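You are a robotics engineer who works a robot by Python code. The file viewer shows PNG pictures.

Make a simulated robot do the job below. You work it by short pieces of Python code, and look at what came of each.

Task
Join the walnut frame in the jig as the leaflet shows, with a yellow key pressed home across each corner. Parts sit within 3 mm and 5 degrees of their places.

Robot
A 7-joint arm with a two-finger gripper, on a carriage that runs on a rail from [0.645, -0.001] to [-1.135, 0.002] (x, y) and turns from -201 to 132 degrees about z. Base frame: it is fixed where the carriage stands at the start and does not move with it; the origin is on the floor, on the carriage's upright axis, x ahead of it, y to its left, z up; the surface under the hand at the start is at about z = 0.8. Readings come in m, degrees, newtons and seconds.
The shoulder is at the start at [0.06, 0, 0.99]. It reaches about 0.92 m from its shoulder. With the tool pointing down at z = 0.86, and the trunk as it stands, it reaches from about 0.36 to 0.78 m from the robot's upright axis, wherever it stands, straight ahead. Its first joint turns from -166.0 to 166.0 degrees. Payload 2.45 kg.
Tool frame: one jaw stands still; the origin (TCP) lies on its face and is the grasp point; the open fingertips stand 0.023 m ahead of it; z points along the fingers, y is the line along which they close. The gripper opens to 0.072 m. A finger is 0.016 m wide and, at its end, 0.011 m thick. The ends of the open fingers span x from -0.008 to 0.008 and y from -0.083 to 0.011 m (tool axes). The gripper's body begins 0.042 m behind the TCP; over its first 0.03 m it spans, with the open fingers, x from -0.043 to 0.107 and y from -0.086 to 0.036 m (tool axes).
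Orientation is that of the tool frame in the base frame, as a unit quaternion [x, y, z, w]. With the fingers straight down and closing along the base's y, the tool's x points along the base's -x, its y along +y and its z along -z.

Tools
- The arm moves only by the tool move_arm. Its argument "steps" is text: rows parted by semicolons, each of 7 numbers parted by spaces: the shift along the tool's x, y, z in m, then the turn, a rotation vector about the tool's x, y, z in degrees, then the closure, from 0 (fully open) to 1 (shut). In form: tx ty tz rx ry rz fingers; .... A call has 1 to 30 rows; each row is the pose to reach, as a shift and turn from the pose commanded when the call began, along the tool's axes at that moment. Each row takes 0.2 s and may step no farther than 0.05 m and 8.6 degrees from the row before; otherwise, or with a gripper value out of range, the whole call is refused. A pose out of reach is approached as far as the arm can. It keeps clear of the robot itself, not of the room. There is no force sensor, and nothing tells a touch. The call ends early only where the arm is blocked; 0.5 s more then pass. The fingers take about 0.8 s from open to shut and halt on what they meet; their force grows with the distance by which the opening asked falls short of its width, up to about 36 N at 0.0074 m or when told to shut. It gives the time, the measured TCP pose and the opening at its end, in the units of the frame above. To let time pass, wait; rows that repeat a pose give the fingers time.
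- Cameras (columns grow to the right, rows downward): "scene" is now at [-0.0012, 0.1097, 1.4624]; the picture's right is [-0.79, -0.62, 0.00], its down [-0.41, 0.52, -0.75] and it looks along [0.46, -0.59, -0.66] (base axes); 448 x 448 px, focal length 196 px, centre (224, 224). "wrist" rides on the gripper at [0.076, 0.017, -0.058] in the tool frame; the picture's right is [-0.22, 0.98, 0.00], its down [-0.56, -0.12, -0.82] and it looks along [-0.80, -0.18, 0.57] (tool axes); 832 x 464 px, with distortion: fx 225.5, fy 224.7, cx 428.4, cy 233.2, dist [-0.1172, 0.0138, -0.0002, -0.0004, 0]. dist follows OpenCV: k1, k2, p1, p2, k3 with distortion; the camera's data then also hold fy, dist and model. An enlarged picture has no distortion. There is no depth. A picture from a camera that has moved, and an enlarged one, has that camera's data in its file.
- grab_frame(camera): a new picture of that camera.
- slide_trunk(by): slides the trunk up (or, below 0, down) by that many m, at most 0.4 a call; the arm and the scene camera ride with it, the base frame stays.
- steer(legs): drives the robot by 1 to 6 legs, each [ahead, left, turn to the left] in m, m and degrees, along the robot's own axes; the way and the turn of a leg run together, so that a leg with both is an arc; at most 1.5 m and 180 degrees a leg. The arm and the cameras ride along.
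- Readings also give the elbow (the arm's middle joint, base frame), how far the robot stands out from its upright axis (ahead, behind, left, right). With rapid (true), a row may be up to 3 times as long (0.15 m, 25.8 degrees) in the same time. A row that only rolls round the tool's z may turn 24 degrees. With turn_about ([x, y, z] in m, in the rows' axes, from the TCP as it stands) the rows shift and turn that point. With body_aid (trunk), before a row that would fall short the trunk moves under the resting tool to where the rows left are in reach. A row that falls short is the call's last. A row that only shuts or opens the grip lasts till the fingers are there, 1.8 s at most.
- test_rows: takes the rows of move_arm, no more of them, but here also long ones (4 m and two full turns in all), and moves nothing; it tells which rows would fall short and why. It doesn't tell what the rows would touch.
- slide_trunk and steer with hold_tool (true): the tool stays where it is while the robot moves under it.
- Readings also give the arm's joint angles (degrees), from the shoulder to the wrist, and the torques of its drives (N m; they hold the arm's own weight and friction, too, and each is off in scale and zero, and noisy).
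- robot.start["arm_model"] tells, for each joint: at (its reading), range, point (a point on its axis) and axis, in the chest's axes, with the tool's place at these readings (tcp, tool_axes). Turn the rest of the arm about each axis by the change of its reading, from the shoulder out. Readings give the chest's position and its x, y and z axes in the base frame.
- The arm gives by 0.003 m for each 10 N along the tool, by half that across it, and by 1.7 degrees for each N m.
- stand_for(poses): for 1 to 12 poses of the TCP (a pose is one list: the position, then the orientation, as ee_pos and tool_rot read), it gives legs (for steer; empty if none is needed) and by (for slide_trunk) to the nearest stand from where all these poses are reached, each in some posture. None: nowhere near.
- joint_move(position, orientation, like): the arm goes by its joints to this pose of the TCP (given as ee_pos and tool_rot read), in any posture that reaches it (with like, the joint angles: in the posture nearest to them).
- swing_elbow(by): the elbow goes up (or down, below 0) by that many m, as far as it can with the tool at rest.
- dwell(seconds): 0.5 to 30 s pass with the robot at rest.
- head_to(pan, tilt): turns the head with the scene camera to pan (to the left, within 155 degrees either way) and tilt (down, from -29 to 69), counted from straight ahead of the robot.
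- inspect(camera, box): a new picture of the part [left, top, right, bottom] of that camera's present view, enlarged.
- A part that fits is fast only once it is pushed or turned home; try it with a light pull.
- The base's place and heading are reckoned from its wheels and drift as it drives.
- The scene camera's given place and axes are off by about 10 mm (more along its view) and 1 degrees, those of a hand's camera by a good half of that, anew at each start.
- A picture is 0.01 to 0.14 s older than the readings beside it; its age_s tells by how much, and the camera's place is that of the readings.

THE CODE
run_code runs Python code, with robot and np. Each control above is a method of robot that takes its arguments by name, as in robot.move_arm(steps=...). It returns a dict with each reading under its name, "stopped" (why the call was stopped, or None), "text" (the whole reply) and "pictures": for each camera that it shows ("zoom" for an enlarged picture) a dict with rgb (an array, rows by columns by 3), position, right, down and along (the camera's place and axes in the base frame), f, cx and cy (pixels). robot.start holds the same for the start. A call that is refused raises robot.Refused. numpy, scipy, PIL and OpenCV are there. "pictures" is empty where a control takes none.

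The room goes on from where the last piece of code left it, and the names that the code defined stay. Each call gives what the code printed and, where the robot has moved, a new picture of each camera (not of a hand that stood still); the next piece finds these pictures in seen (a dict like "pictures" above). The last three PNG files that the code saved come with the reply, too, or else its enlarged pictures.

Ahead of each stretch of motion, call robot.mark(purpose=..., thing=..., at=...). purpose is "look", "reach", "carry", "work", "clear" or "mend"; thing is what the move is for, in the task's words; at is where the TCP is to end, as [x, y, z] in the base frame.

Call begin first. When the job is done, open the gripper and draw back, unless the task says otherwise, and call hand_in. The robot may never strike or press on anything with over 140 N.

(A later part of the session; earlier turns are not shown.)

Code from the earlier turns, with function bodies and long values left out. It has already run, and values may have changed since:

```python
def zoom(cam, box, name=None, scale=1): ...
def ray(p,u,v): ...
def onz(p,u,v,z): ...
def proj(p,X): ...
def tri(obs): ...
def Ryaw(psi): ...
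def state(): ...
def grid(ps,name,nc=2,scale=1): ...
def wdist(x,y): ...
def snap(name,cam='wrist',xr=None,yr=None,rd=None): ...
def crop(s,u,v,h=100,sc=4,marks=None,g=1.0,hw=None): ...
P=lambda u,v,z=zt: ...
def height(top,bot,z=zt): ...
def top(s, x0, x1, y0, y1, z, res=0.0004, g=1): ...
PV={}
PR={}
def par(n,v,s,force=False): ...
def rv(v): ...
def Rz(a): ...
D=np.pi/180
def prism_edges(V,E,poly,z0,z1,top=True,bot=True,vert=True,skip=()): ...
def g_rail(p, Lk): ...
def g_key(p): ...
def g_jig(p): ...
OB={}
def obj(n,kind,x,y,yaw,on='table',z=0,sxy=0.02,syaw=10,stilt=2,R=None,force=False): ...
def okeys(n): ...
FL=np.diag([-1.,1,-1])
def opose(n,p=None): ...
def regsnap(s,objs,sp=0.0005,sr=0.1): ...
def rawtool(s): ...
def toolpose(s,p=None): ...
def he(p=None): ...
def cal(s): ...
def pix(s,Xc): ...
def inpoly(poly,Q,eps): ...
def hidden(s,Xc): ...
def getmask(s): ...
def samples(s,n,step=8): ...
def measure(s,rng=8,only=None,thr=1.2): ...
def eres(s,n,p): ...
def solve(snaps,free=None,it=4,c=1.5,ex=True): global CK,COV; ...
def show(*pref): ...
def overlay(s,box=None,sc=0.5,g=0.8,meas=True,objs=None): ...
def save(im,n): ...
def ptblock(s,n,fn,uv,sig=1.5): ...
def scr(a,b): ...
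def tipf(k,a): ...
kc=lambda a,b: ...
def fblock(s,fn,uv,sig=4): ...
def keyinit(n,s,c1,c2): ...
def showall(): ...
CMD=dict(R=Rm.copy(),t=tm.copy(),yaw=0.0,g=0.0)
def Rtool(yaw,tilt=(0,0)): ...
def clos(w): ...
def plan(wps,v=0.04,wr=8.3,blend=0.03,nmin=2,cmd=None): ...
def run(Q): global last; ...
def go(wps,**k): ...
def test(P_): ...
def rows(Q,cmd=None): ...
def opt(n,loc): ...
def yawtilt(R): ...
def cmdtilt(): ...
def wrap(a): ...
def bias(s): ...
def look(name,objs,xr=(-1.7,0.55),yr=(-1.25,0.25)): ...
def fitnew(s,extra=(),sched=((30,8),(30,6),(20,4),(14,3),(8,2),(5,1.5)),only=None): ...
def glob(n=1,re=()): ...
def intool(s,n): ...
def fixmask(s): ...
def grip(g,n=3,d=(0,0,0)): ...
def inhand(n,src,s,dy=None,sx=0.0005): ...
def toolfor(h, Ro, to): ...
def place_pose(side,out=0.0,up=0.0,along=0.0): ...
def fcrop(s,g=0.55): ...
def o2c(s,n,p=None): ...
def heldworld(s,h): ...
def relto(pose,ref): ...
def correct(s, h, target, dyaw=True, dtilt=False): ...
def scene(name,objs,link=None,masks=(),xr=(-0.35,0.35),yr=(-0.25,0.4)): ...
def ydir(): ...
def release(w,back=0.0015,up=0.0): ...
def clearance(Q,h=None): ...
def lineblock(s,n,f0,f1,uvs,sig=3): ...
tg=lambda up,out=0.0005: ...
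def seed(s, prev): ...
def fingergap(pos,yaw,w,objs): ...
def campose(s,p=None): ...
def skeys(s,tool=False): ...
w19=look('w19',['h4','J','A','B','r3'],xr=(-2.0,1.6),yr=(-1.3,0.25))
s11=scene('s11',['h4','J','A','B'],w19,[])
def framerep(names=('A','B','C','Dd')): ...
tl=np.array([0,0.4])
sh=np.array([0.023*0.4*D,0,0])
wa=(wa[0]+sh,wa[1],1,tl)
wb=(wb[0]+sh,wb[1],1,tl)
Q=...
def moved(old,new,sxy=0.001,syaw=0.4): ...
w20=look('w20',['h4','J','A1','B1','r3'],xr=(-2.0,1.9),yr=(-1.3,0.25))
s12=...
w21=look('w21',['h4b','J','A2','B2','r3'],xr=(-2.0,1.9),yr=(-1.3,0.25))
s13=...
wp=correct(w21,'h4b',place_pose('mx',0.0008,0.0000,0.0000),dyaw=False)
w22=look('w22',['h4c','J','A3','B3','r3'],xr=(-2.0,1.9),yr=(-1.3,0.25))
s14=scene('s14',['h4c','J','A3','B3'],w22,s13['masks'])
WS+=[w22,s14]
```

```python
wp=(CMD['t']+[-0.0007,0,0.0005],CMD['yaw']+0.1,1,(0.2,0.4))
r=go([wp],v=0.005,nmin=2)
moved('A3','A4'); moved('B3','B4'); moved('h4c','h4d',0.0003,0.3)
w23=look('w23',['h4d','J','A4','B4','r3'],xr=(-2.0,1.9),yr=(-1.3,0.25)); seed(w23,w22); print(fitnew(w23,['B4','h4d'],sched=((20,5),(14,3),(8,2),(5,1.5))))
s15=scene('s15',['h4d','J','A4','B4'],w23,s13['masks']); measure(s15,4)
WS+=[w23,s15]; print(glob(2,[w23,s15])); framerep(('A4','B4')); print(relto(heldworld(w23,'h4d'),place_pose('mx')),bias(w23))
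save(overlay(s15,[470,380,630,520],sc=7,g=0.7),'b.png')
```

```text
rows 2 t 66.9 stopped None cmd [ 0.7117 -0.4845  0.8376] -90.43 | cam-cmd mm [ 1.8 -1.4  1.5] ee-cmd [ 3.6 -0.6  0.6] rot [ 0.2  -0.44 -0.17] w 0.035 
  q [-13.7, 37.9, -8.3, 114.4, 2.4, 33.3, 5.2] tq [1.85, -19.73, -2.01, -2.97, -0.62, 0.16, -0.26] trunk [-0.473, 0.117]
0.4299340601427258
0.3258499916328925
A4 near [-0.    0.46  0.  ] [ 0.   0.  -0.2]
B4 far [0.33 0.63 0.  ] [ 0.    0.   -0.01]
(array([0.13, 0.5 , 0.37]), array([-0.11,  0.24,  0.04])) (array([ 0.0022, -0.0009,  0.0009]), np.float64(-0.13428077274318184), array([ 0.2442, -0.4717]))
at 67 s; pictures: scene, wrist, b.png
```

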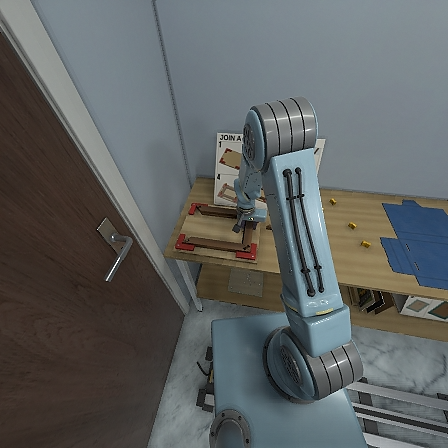

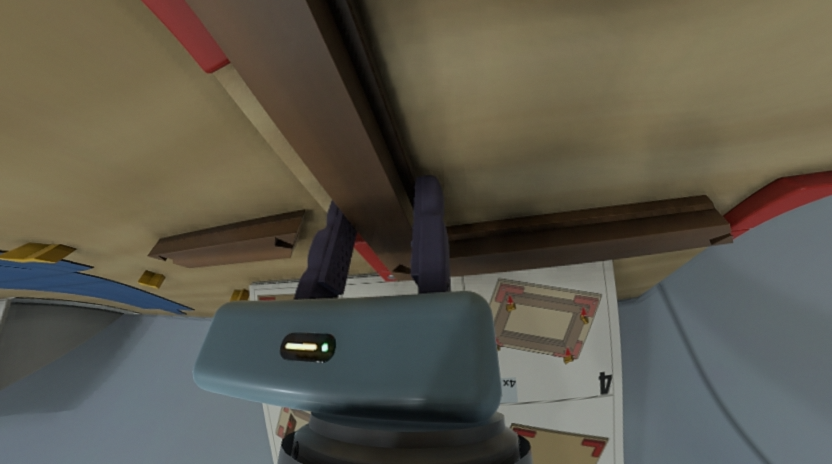

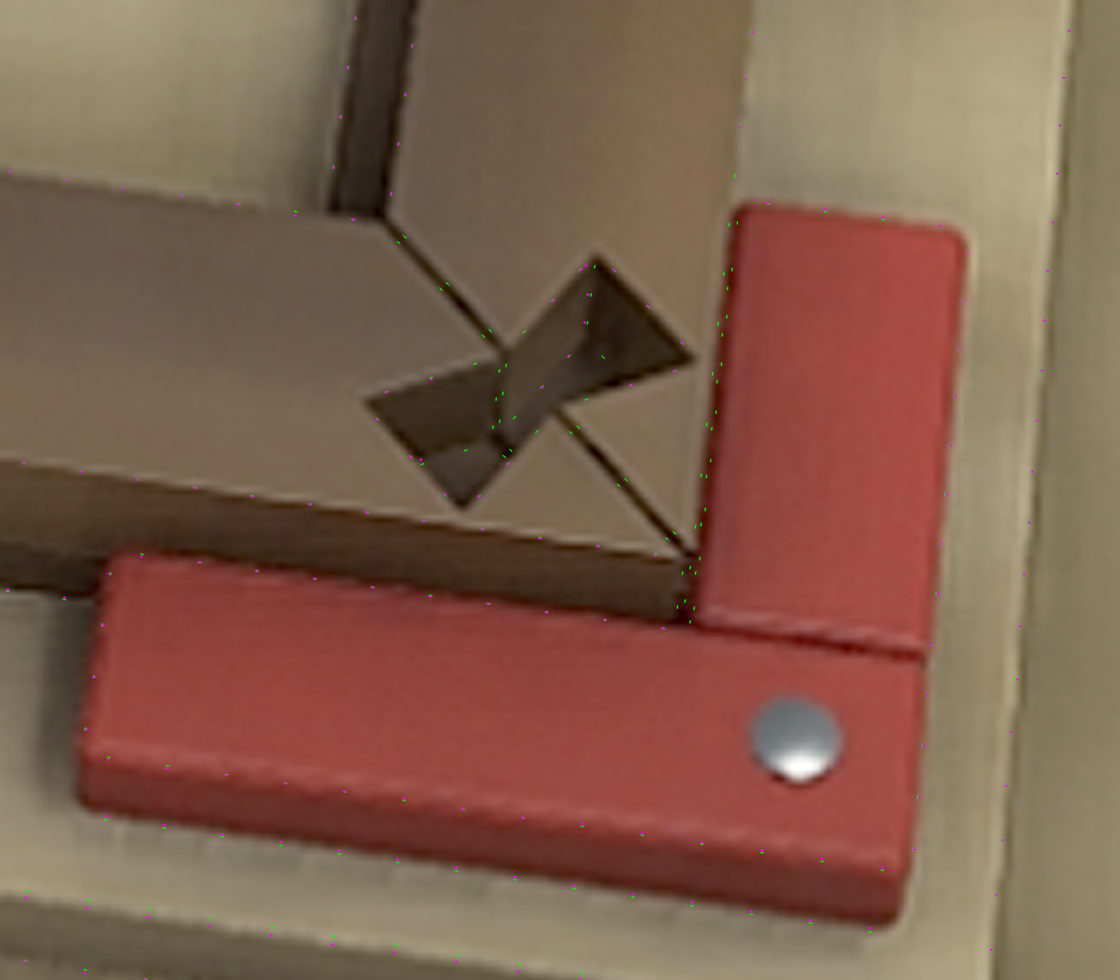

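```python
Rw,tw=heldworld(w23,'h4d'); obj('C','S',tw[0],tw[1],yawtilt(Rw@FL)[0],on='jig',sxy=0.003,syaw=1,force=True)
robot.mark(purpose='clear', thing='first short walnut rail', at=[float(x) for x in CMD['t']+[0.003,0,0.04]])
tl=cmdtilt(); t=CMD['t'].copy(); y=CMD['yaw']; c_=clos(0.044)
r=run(np.array([np.r_[t+[0.0004,0,0],y,c_,tl],np.r_[t+[0.0010,0,0],y,c_,tl],np.r_[t+[0.003,0,0.0005],y,c_,tl]]))
g=opt('r3',(0,0.0027,0.026)); ya=PV['r3_a']/D; bb=np.array([0.0006,-0.0003,-0.0003]); print(g,ya)
robot.mark(purpose='reach', thing='second short walnut rail', at=[float(x) for x in g])
Q=plan([(CMD['t']+[0,0,0.036],y,c_),(g-bb+[0.0,0,0.05],ya,clos(0.05)),(g-bb,ya,clos(0.05))],v=0.03,blend=0.012); print(Q[:,:5],clearance(Q))
r=run(Q)
w24=look('w24',['r3','k1','k3'],xr=(-2.0,0.55)); print(fitnew(w24)); print(bias(w24),intool(w24,'r3'))
moved('A4','A5'); moved('B4','B5')
s16=scene('s16',['A5','B5','C','J'],None,[])
for rng in (4,3): measure(s16,rng); solve([s16],free=lambda k:k.startswith(('A5_','B5_','C_','s16_')),ex=False)
framerep(('A5','B5','C'))
save(overlay(w24,sc=0.35),'a.png'); save(overlay(s16,[80,120,680,560],sc=2.5),'b.png')
```

```text
rows 3 t 68.2 stopped None cmd [ 0.7147 -0.4845  0.8381] -90.43 | cam-cmd mm [-1.2 -0.6 -0.3] ee-cmd [-0.8  0.2 -1.6] rot [ 0.14 -0.11 -0.08] w 0.0436 
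  q [-14.1, 38.0, -8.6, 114.4, 2.2, 33.3, 5.5] tq [0.96, -21.82, -0.84, -4.02, -0.1, 0.08, -0.04] trunk [-0.473, 0.117]
[ 0.5255 -0.4964  0.8258] -0.36076748919461316
[[  0.7147  -0.4845   0.8495 -90.4288   0.3889]
 [  0.7114  -0.4847   0.8734 -88.8625   0.3874]
 [  0.6947  -0.4857   0.8743 -80.9668   0.3801]
 [  0.6781  -0.4867   0.8745 -73.0711   0.3728]
 [  0.6615  -0.4877   0.8746 -65.1753   0.3655]
 [  0.6448  -0.4887   0.8748 -57.2796   0.3582]
 [  0.6282  -0.4898   0.875  -49.3839   0.3509]
 [  0.6116  -0.4908   0.8752 -41.4881   0.3436]
 [  0.5949  -0.4918   0.8754 -33.5924   0.3363]
 [  0.5783  -0.4928   0.8755 -25.6966   0.329 ]
 [  0.5617  -0.4939   0.8757 -17.8009   0.3217]
 [  0.545   -0.4949   0.8759  -9.9052   0.3144]
 [  0.5284  -0.4959   0.8755  -2.0094   0.3071]
 [  0.5249  -0.4961   0.8489  -0.3608   0.3056]
 [  0.5249  -0.4961   0.8318  -0.3608   0.3056]
 [  0.5249  -0.4961   0.8261  -0.3608   0.3056]] [('leaflet 0.050', 'xmax 0.752', 'zmin 0.868')]
rows 16 t 71.8 stopped None cmd [ 0.5249 -0.4961  0.8261] -0.36 | cam-cmd mm [-0.3 -0.8 -0.5] ee-cmd [ 1.   0.  -0.3] rot [0.26 0.14 0.21] w 0.0499 
  q [26.5, 37.9, 13.0, 119.6, -26.6, 28.4, -80.0] tq [-0.04, -20.9, 1.27, -4.14, -0.01, -0.23, 0.01] trunk [-0.473, 0.117]
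0.21170728421294666
(array([ 0.0003, -0.0012, -0.0008]), np.float64(0.15925388628176051), array([0.2232, 0.11  ])) (array([ 0.0003, -0.0019, -0.0255]), array([-0.2227, -0.1111, -0.1593]))
A5 near [0.01 0.48 0.  ] [ 0.   0.  -0.2]
B5 far [0.2  0.52 0.  ] [ 0.    0.   -0.06]
C mx [0.45 0.49 0.  ] [ 0.    0.   -0.09]
at 72 s; pictures: scene, wrist, a.png, b.png
```

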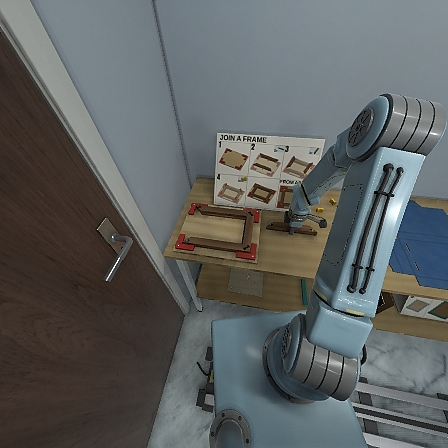

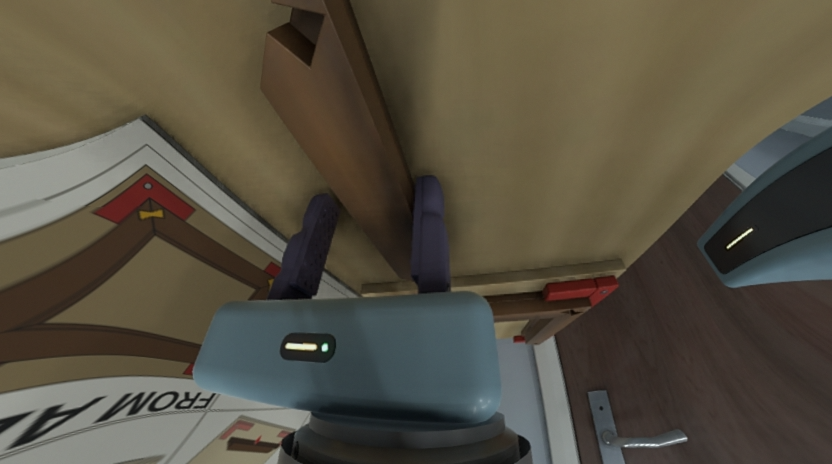

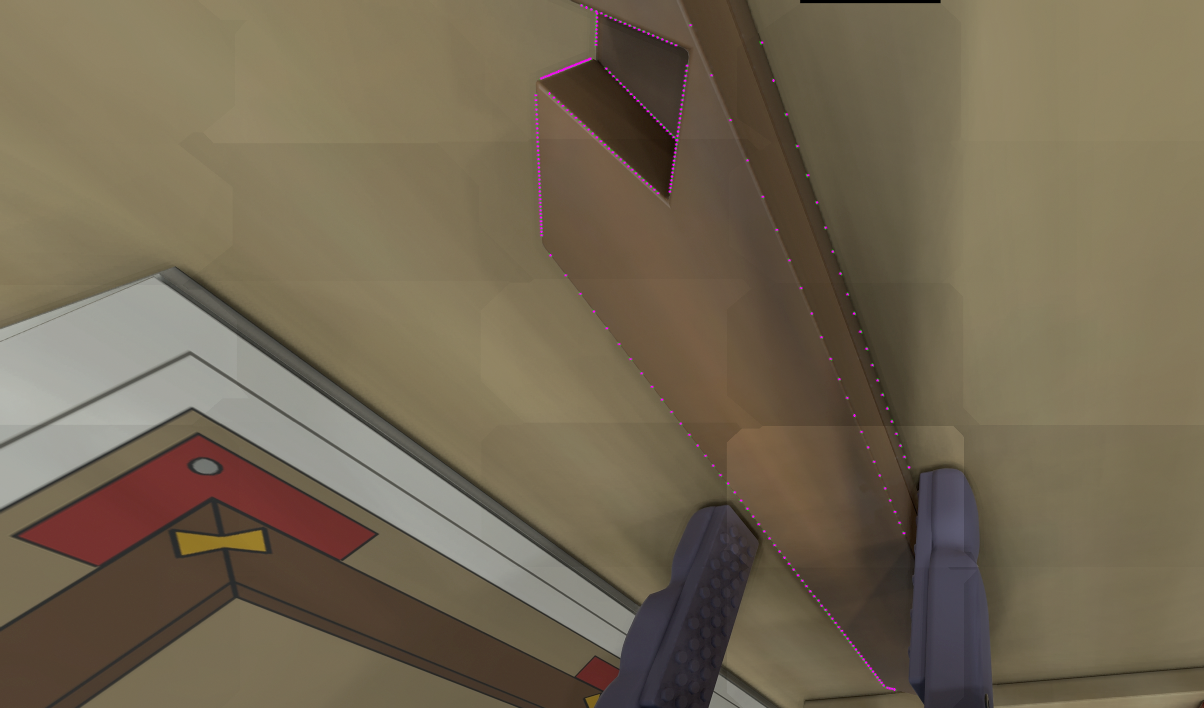

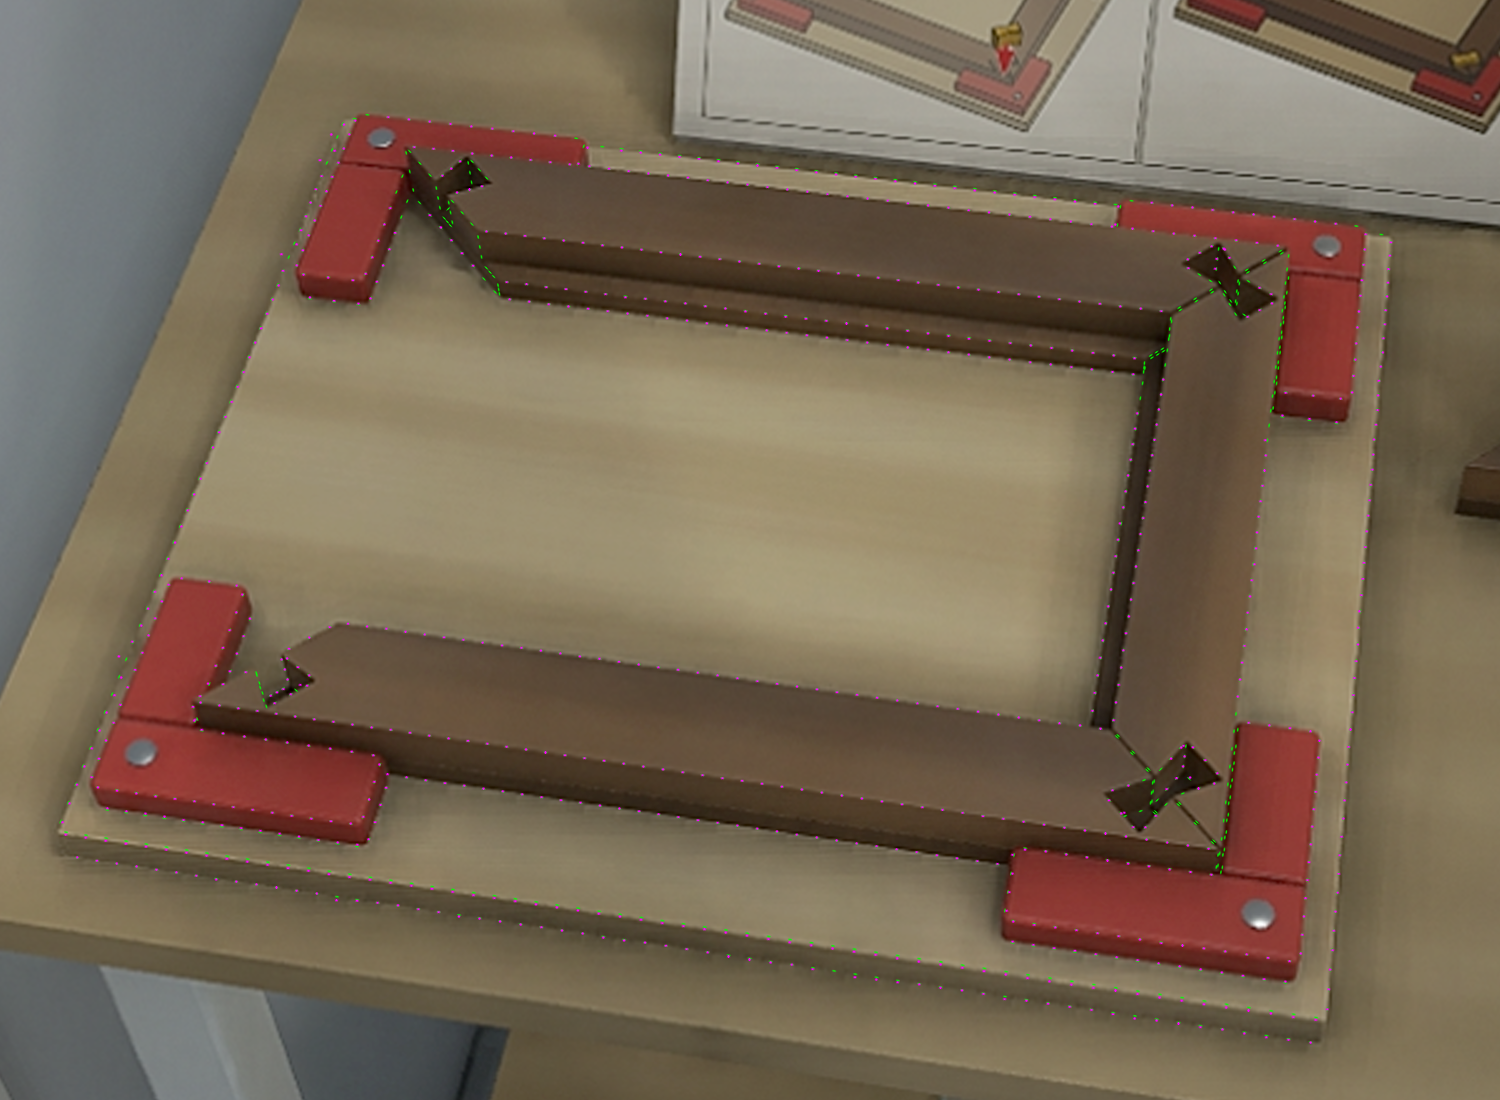

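```python
WS+=[w24,s16]
r=grip(1.0,3,(0,-0.0013,0))
inhand('h3','r3',w24,dy=0.0003,sx=0.0007)
robot.mark(purpose='carry', thing='second short walnut rail', at=[0.939,-0.462,0.838])
r=go([(CMD['t']+[0,0,0.04],CMD['yaw'],1)],v=0.018)
w25=look('w25',['h3','k1','k3','J','C','B5','A5'],xr=(-2.0,1.3)); seed(w25,w24); print(fitnew(w25,['h3'])); show('h3_'); print(bias(w25))
save(overlay(w25,sc=0.35,g=0.7),'a.png')
```

```text
rows 3 t 72.9 stopped None cmd [ 0.5249 -0.4974  0.8261] -0.36 | cam-cmd mm [ 1.2 -1.4  0.1] ee-cmd [ 1.6 -0.1 -1.2] rot [0.08 0.03 0.26] w 0.035 
  q [26.4, 38.0, 13.0, 119.4, -26.6, 28.6, -80.0] tq [0.01, -20.84, 1.38, -4.65, -0.03, -0.13, 0.04] trunk [-0.473, 0.117]
rows 5 t 74.2 stopped None cmd [ 0.5249 -0.4974  0.8661] -0.36 | cam-cmd mm [ 0.4 -0.6 -0.8] ee-cmd [ 1.7  0.2 -1.5] rot [0.16 0.09 0.27] w 0.035 
  q [27.6, 33.0, 14.5, 118.8, -24.6, 35.0, -85.0] tq [0.07, -19.7, 1.47, -5.23, -0.08, -0.11, 0.0] trunk [-0.473, 0.117]
0.4374656005644093
h3_x 0.32 (0.04); h3_y 0.34 (0.14); h3_a -0.11 (0.10); h3_z -25.46 (0.19); h3_b -0.21 (0.24); h3_c -0.14 (0.13)

(array([ 0.001 , -0.001 , -0.0001]), np.float64(0.3355044941119729), array([0.1821, 0.0453]))
at 74 s; pictures: scene, wrist, a.png
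```

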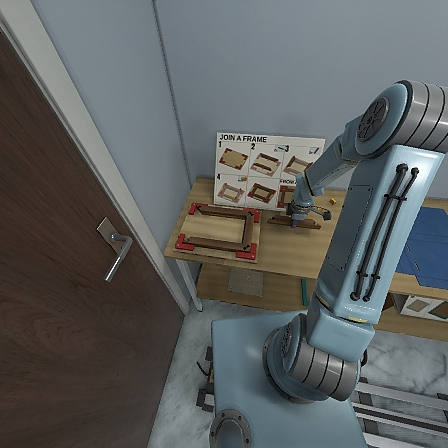

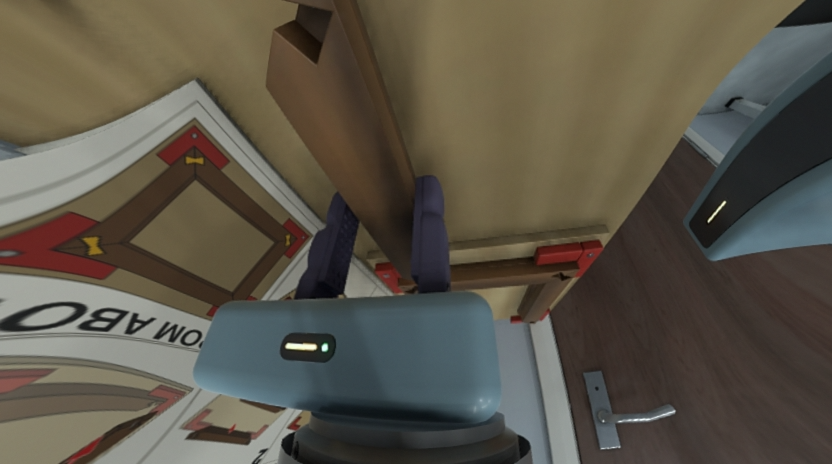

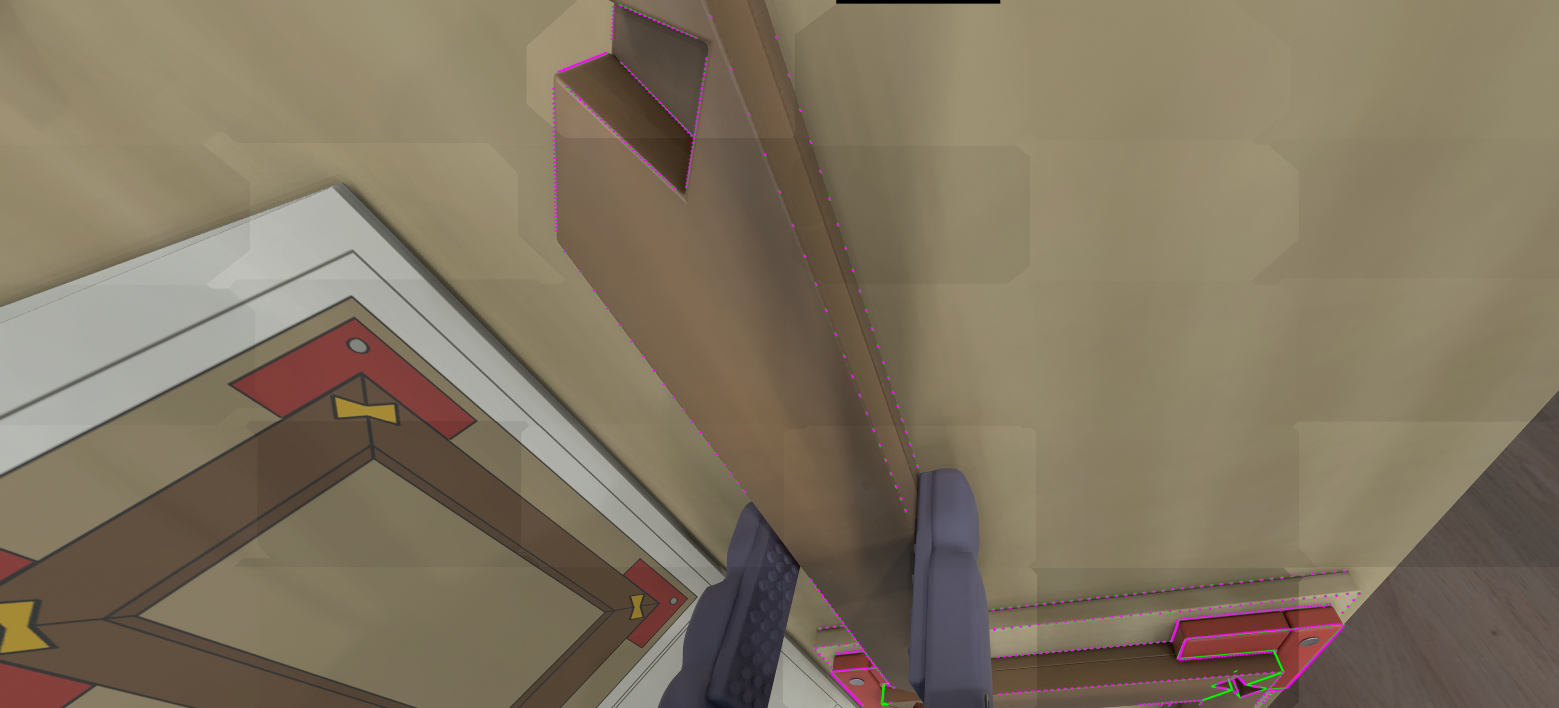

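```python
WS+=[w25]
R_,t_=toolfor('h3',*place_pose('px',0.004,0.0145,0.0003)); y_,tl_=yawtilt(R_); print(t_,y_,tl_)
wps=[((0.58,-0.49,0.885),-8,1),(t_+[0.0,0,0.028],y_,1),(t_,y_,1)]
Q=plan(wps,v=0.034,wr=8.3,blend=0.014); print(len(Q),clearance(Q,'h3')); print(Q[-6:,:4])
print(robot.test_rows(steps=rows(Q[:30]))['text'])
r=run(Q); print(r['elbow'])
w26=look('w26',['h3','J','A5','B5','C'],xr=(-2.4,1.0),yr=(-1.3,0.25)); print(fitnew(w26,['h3'])); print(bias(w26)); show('h3_','w26_')
print(relto(heldworld(w26,'h3'),place_pose('px')))
s17=scene('s17',['h3','J','A5','B5','C'],w26,[])
save(overlay(w26,sc=0.38,g=0.6),'a.png'); save(overlay(s17,[60,60,700,560],sc=2,g=0.7),'b.png')
```

```text
[ 0.9422 -0.4621  0.8522] -90.01122906049973 [ 0.1393 -0.2051]
16 [('leaflet 0.072', 'xmax 0.978', 'zmin 0.894'), ('leaflet 0.064', 'xmax 0.943', 'zmin 0.826')]
[[  0.8461  -0.4695   0.8815 -68.2548]
 [  0.8776  -0.4671   0.881  -75.3864]
 [  0.9091  -0.4647   0.8806 -82.518 ]
 [  0.9398  -0.4623   0.877  -89.4654]
 [  0.9422  -0.4621   0.8585 -90.0108]
 [  0.9422  -0.4621   0.8522 -90.0112]]
every row is in reach
rows 16 t 77.8 stopped None cmd [ 0.9422 -0.4621  0.8522] -90.01 | cam-cmd mm [-1.4 -1.7 -0.6] ee-cmd [ 0.8 -1.9 -0.7] rot [0.21 0.13 0.27] w 0.035 
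  q [-35.6, 47.2, -9.2, 88.8, -4.3, 52.4, 24.0] tq [0.7, -26.35, -0.64, -6.66, -0.04, 0.04, -0.06] trunk [-0.473, 0.117]
[0.7823, -0.2646, 1.2383]
0.4041177425010259
(array([ 0.    , -0.0016, -0.0002]), np.float64(0.1876915391567877), array([0.1545, 0.1101]))
h3_x 0.31 (0.04); h3_y 0.43 (0.15); h3_a -0.10 (0.10); h3_z -25.28 (0.20); h3_b -0.15 (0.24); h3_c -0.08 (0.13)
w26_t0 1.36 (0.06); w26_r0 -0.05 (0.03); w26_t1 0.09 (0.04); w26_r1 -0.02 (0.02); w26_t2 0.41 (0.08); w26_r2 -0.08 (0.01)

(array([ 1.84,  3.96, 14.47]), array([-0.26,  0.08,  0.19]))
at 78 s; pictures: scene, wrist, a.png, b.png
```

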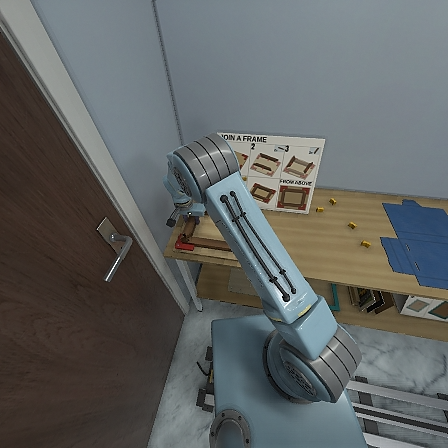

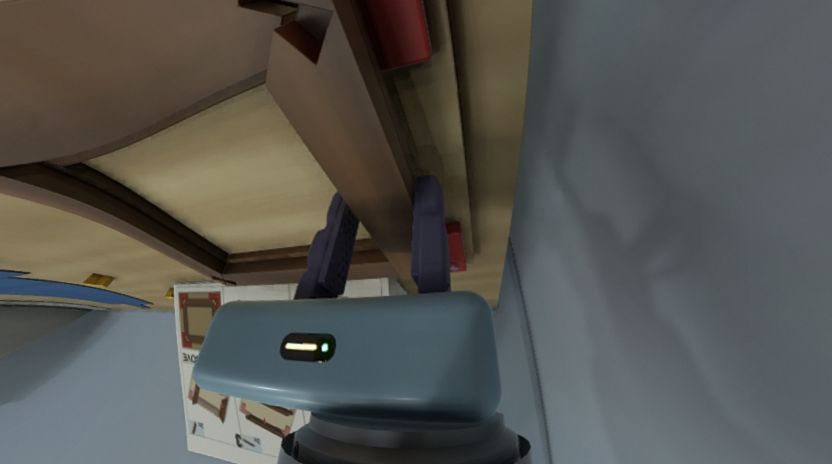

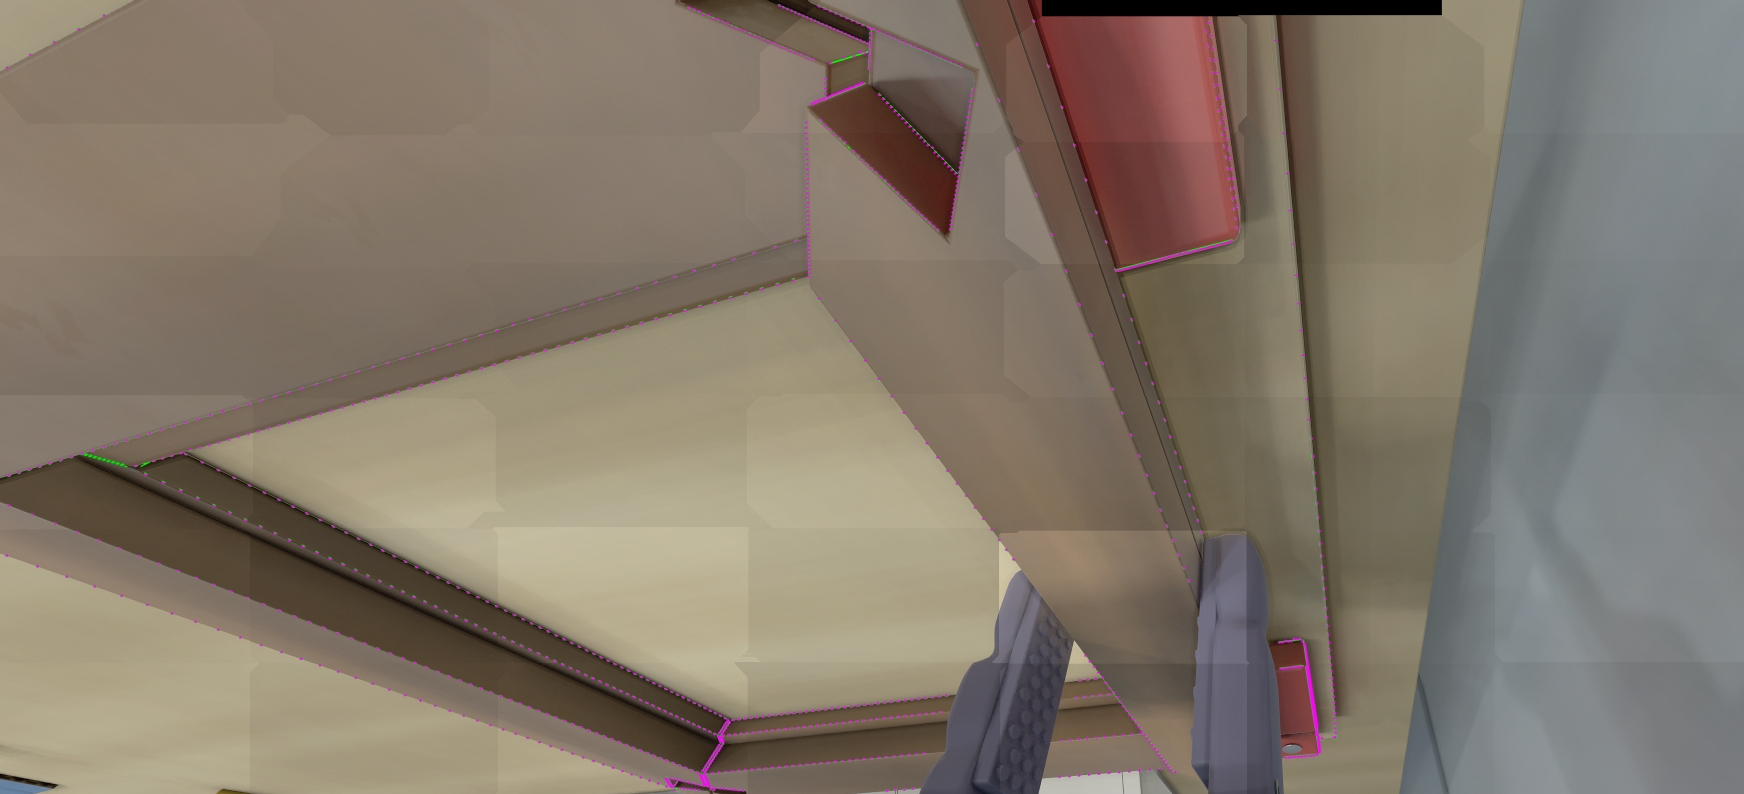

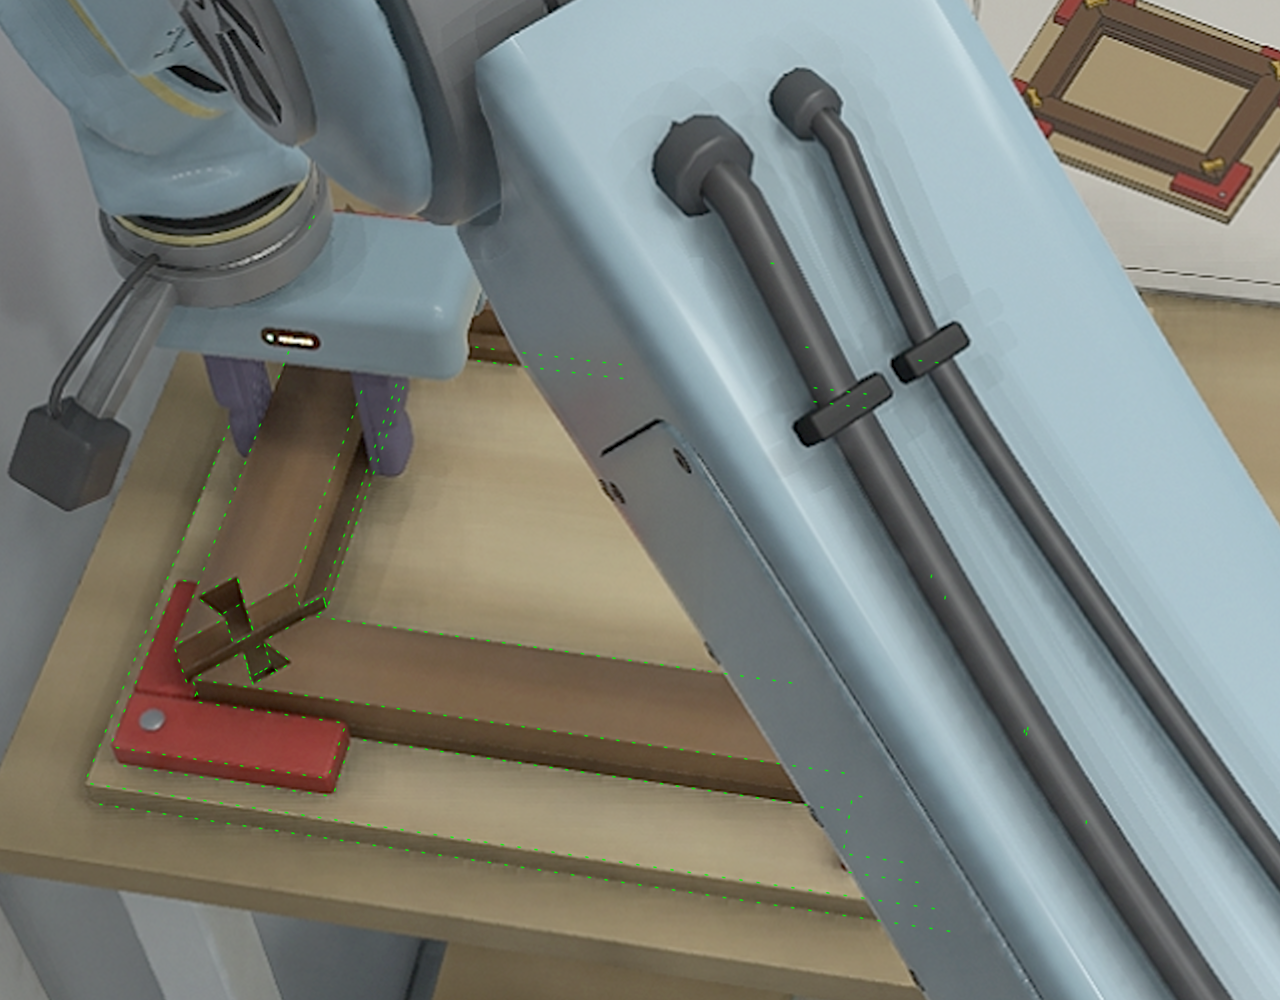

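```python
s17['masks']=[[(0,0),(823,0),(823,764),(640,764),(315,245),(270,250),(268,300),(235,300),(235,250),(200,245),(185,292),(160,280),(130,320),(0,320)]]; s17.pop('mask',None); measure(s17,4)
WS+=[w26,s17]; print(glob(2,[w26,s17])); showall(); show('h3_')
def slotc(pose,kind,end):
    L=PV['LL' if kind=='L' else 'LS']/2; q=2**-.5
    return pose[0]@np.array([end*(L-q*PV['s0']),-q*PV['s0'],PV['H']])+pose[1]
def corners(pA,pB,pC,pD,pr=True):
    Rj,tj=opose('J'); out={}
    for nm,(a,b),pl,el,ps,es in (('mx_near',(-1,1),pA,-1,pC,1),('mx_far',(-1,-1),pB,1,pC,-1),('px_near',(1,1),pA,1,pD,-1),('px_far',(1,-1),pB,-1,pD,1)):
        if ps is None: continue
        cl,cs=slotc(pl,'L',el),slotc(ps,'S',es); m=Rj@np.array([a,b,0])/2**.5; k=Rj@np.array([a,-b,0])/2**.5
        out[nm]=dict(c=(cl+cs)/2,m=m,k=k,gap=(cs-cl)@k,shift=(cs-cl)@m)
        if pr: print(nm,'gap %.2f shift(short outward) %.2f dz %.2f'%(out[nm]['gap']*1e3,out[nm]['shift']*1e3,(cs-cl)[2]*1e3),np.round(out[nm]['c'],4))
    return out
framerep(('A5','B5','C')); print(relto(heldworld(w26,'h3'),place_pose('px')))
corners(opose('A5'),opose('B5'),opose('C'),place_pose('px',0.0004,0,0.0003))
wa=correct(w26,'h3',place_pose('px',0.0005,0.0122,0.0003)); print(wa)
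r=go([wa],v=0.004,nmin=3)
moved('A5','A6'); moved('B5','B6'); moved('C','C6')
w27=look('w27',['h3','J','A6','B6','C6'],xr=(-2.4,1.0),yr=(-1.3,0.25)); seed(w27,w26); print(fitnew(w27,['A6','B6','C6'],sched=((20,5),(14,3),(8,2),(5,1.5))))
WS+=[w27]; print(glob(1,[w27])); framerep(('A6','B6','C6')); print(relto(heldworld(w27,'h3'),place_pose('px')),bias(w27))
corners(opose('A6'),opose('B6'),opose('C6'),heldworld(w27,'h3'))
save(overlay(w27,[1500,0,3500,900],sc=0.9,g=0.6),'a.png')
```

```text
0.32563595628772546
he_r0 0.07 (0.03); he_t0 5.40 (0.15); he_r1 0.12 (0.04); he_t1 2.26 (0.16); he_r2 -0.58 (0.03); he_t2 -10.64 (0.20)
sc_r0 -0.58 (0.02); sc_t0 3.60 (0.40); sc_r1 -0.93 (0.03); sc_t1 1.91 (0.35); sc_r2 1.13 (0.03); sc_t2 3.79 (0.57)

zt 799.80 (0.24); LL 259.24 (0.18); LS 199.27 (0.14); Wt 29.84 (0.03); Wb 35.76 (0.04); H 21.63 (0.02); Hl 7.44 (0.04); sd 14.16 (0.06); s0 21.61 (0.02); sm 7.27 (0.03); sb 14.27 (0.04); sl 12.82 (0.02); 
kl 24.73 (0.03); kw 12.38 (0.04); km 6.19 (0.06); kh 19.33 (0.03); 
JX 262.22 (0.19); JY 202.21 (0.16); jb 12.34 (0.07); jh 10.72 (0.04); jw 20.58 (0.05); jl 50.52 (0.06); jl2 45.61 (0.06); jm 28.63 (0.05); 
fw 7.79 (0.24); fd 0.71 (0.21); fz 23.11 (0.27); 
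h3_x 0.33 (0.13); h3_y 0.34 (0.15); h3_a -0.11 (0.08); h3_z -25.45 (0.21); h3_b -0.17 (0.17); h3_c -0.15 (0.08)

A5 near [-0.05  0.42  0.  ] [ 0.   0.  -0.2]
B5 far [0.16 0.52 0.  ] [ 0.    0.   -0.02]
C mx [0.38 0.63 0.  ] [ 0.    0.   -0.17]
(array([ 1.86,  3.81, 14.27]), array([-0.3,  0. ,  0.2]))
mx_near gap 0.53 shift(short outward) -0.15 dz 0.00 [ 0.6945 -0.3766  0.8338]
mx_far gap 1.09 shift(short outward) -0.08 dz 0.00 [ 0.6938 -0.546   0.8338]
px_near gap 0.58 shift(short outward) 0.13 dz 0.00 [ 0.9236 -0.3778  0.8338]
px_far gap 0.58 shift(short outward) 0.22 dz 0.00 [ 0.9232 -0.5468  0.8338]
(array([ 0.9389, -0.4605,  0.8501]), np.float64(-90.21216104814495), 1.0, array([0., 0.]))
rows 3 t 78.6 stopped None cmd [ 0.9389 -0.4605  0.8501] -90.21 | cam-cmd mm [ 1.4 -0.9  0.8] ee-cmd [ 1.8 -0.7 -0.3] rot [ 0.3  -0.09 -0.08] w 0.035 
  q [-35.6, 47.0, -9.2, 89.7, -3.9, 51.6, 24.4] tq [0.6, -26.46, -0.84, -6.28, -0.02, 0.08, -0.05] trunk [-0.473, 0.117]
0.3481812231236363
0.323847058020747
A6 near [-0.26  0.77  0.  ] [ 0.    0.   -0.22]
B6 far [0.08 0.15 0.  ] [ 0.    0.   -0.09]
C6 mx [0.7  0.64 0.  ] [ 0.    0.   -0.46]
(array([-0.29,  1.12, 12.61]), array([-0.22,  0.  , -0.26])) (array([ 0.0005, -0.001 ,  0.0001]), np.float64(-0.05909252444880053), array([0.1711, 0.0559]))
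mx_near gap 0.20 shift(short outward) -0.71 dz 0.00 [ 0.6946 -0.3763  0.8338]
mx_far gap 1.28 shift(short outward) 0.51 dz 0.00 [ 0.6937 -0.5456  0.8338]
px_near gap 1.33 shift(short outward) 1.36 dz 12.67 [ 0.9241 -0.3773  0.8401]
px_far gap 1.11 shift(short outward) 0.14 dz 12.66 [ 0.9235 -0.5464  0.8401]
at 79 s; pictures: scene, wrist, a.png
```

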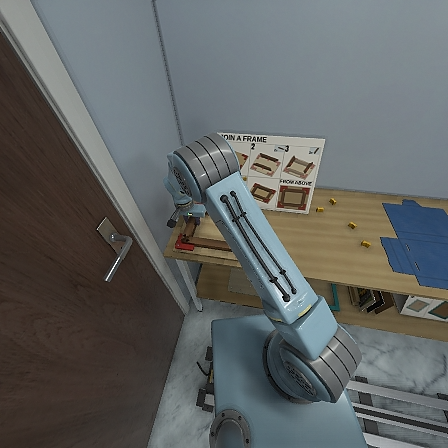

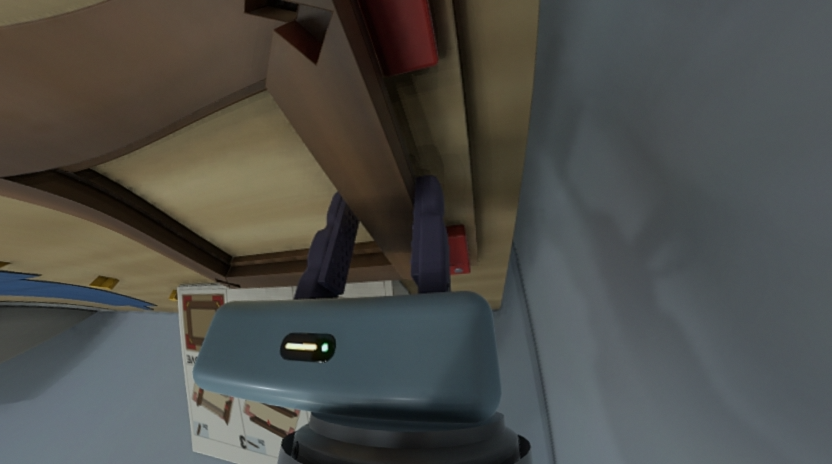

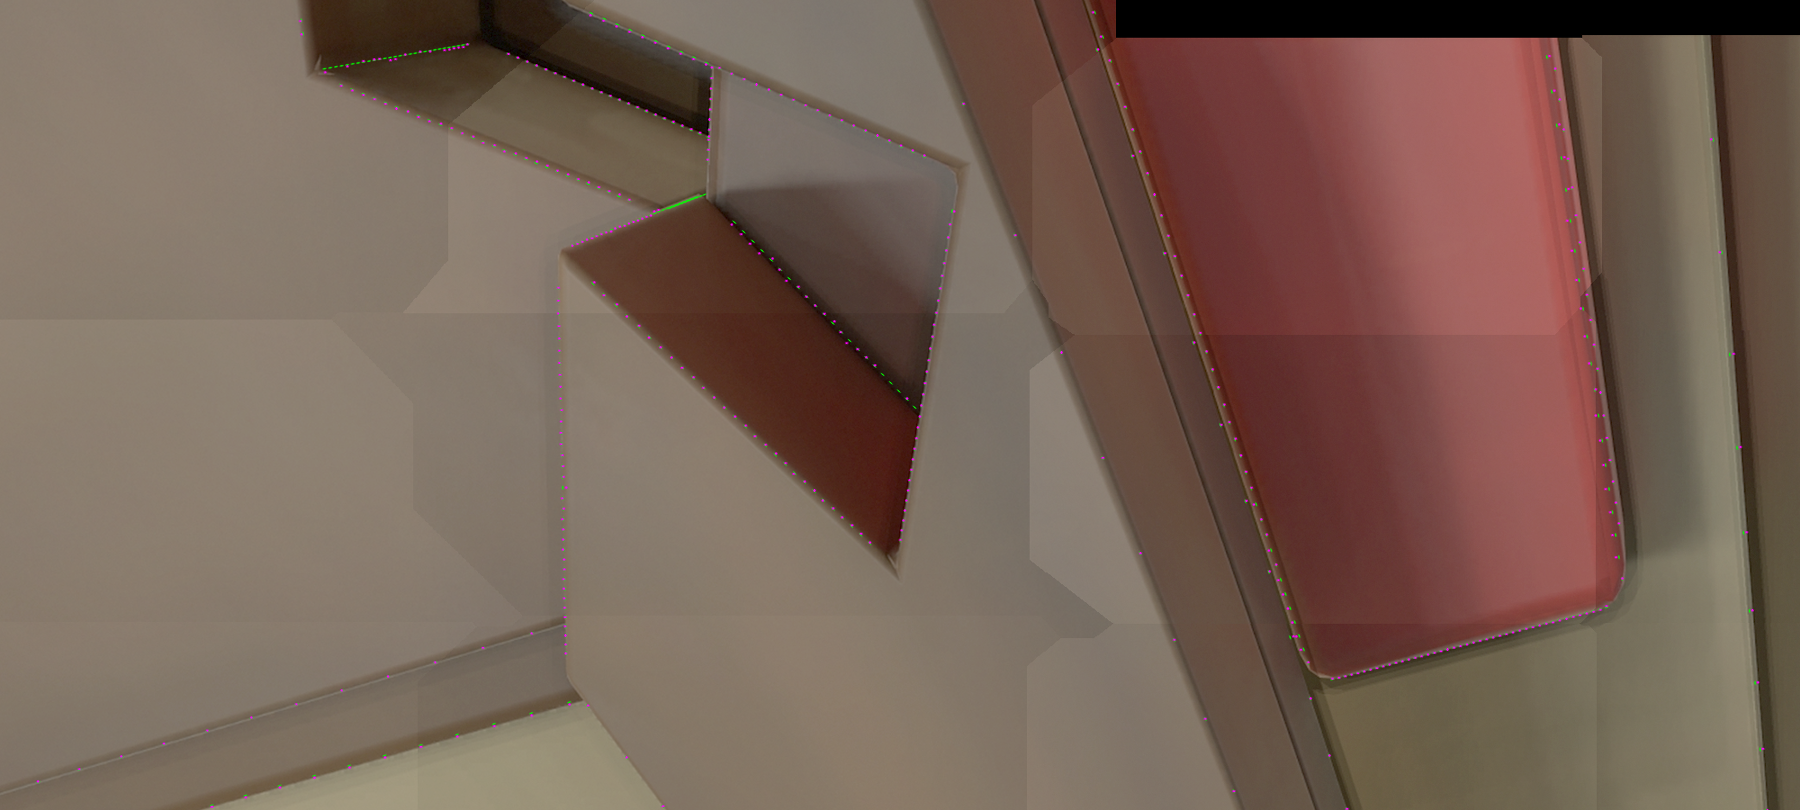

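```python
def relabel(s,mp):
    s['objs']=[mp.get(o,o) for o in s['objs']]; s['meas']={mp.get(k,k):v for k,v in s['meas'].items()}
relabel(w27,{'A6':'A5','B6':'B5','C6':'C'}); print(glob(2,[w27])); framerep(('A5','B5','C')); print(relto(heldworld(w27,'h3'),place_pose('px')))
corners(opose('A5'),opose('B5'),opose('C'),heldworld(w27,'h3'))
wa=correct(w27,'h3',place_pose('px',0.00035,0.0118,0.0002)); wb=correct(w27,'h3',place_pose('px',0.00035,0.0085,0.0002)); print(wa)
wa=(wa[0],wa[1]+0.05,1); wb=(wb[0],wb[1]+0.05,1)
Q=np.array([np.r_[wa[0],wa[1],1,0,0],np.r_[wa[0],wa[1],1,0,0],np.r_[(wa[0]+wb[0])/2,wa[1],1,0,0],np.r_[wb[0],wa[1],1,0,0]])
r=run(Q)
w28=look('w28',['h3','J','A5','B5','C'],xr=(-2.4,1.0),yr=(-1.3,0.25)); seed(w28,w27); print(fitnew(w28,[],sched=((20,5),(14,3),(8,2),(5,1.5))))
print(relto(heldworld(w28,'h3'),place_pose('px')),bias(w28))
corners(opose('A5'),opose('B5'),opose('C'),heldworld(w28,'h3'))
save(overlay(w28,[1500,0,3500,900],sc=0.9,g=0.6),'a.png')
```

```text
0.3248367416605744
A5 near [-0.07  0.44  0.  ] [ 0.   0.  -0.2]
B5 far [0.21 0.48 0.  ] [ 0.    0.   -0.03]
C mx [0.35 0.76 0.  ] [ 0.    0.   -0.28]
(array([-0.31,  1.31, 12.76]), array([-0.2 ,  0.02, -0.21]))
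mx_near gap 0.56 shift(short outward) -0.24 dz 0.00 [ 0.6945 -0.3766  0.8338]
mx_far gap 1.17 shift(short outward) 0.20 dz 0.00 [ 0.6937 -0.546   0.8338]
px_near gap 1.07 shift(short outward) 1.52 dz 12.84 [ 0.9243 -0.3774  0.8402]
px_far gap 1.55 shift(short outward) 0.26 dz 12.79 [ 0.9236 -0.5465  0.8402]
(array([ 0.9379, -0.4611,  0.8491]), np.float64(-89.99887867952044), 1.0, array([0., 0.]))
rows 4 t 79.7 stopped None cmd [ 0.9379 -0.4611  0.8458] -89.95 | cam-cmd mm [-0.3 -2.3  1.8] ee-cmd [ 2.5  0.4 -0.3] rot [ 0.18  0.11 -0.31] w 0.035 
  q [-35.5, 47.3, -9.2, 89.9, -3.6, 51.0, 24.5] tq [0.6, -26.04, -0.71, -6.08, 0.02, -0.04, 0.01] trunk [-0.473, 0.117]
0.3921308056393572
(array([0.2 , 0.15, 8.55]), array([-0.27, -0.05, -0.25])) (array([ 0.0006, -0.0009,  0.0003]), np.float64(-0.31671615697285915), array([0.1145, 0.1089]))
mx_near gap 0.56 shift(short outward) -0.24 dz 0.00 [ 0.6945 -0.3766  0.8338]
mx_far gap 1.17 shift(short outward) 0.20 dz 0.00 [ 0.6937 -0.546   0.8338]
px_near gap 0.64 shift(short outward) 0.41 dz 8.55 [ 0.9237 -0.3777  0.8381]
px_far gap 0.37 shift(short outward) -0.24 dz 8.69 [ 0.923  -0.5467  0.8381]
at 80 s; pictures: scene, wrist, a.png
```

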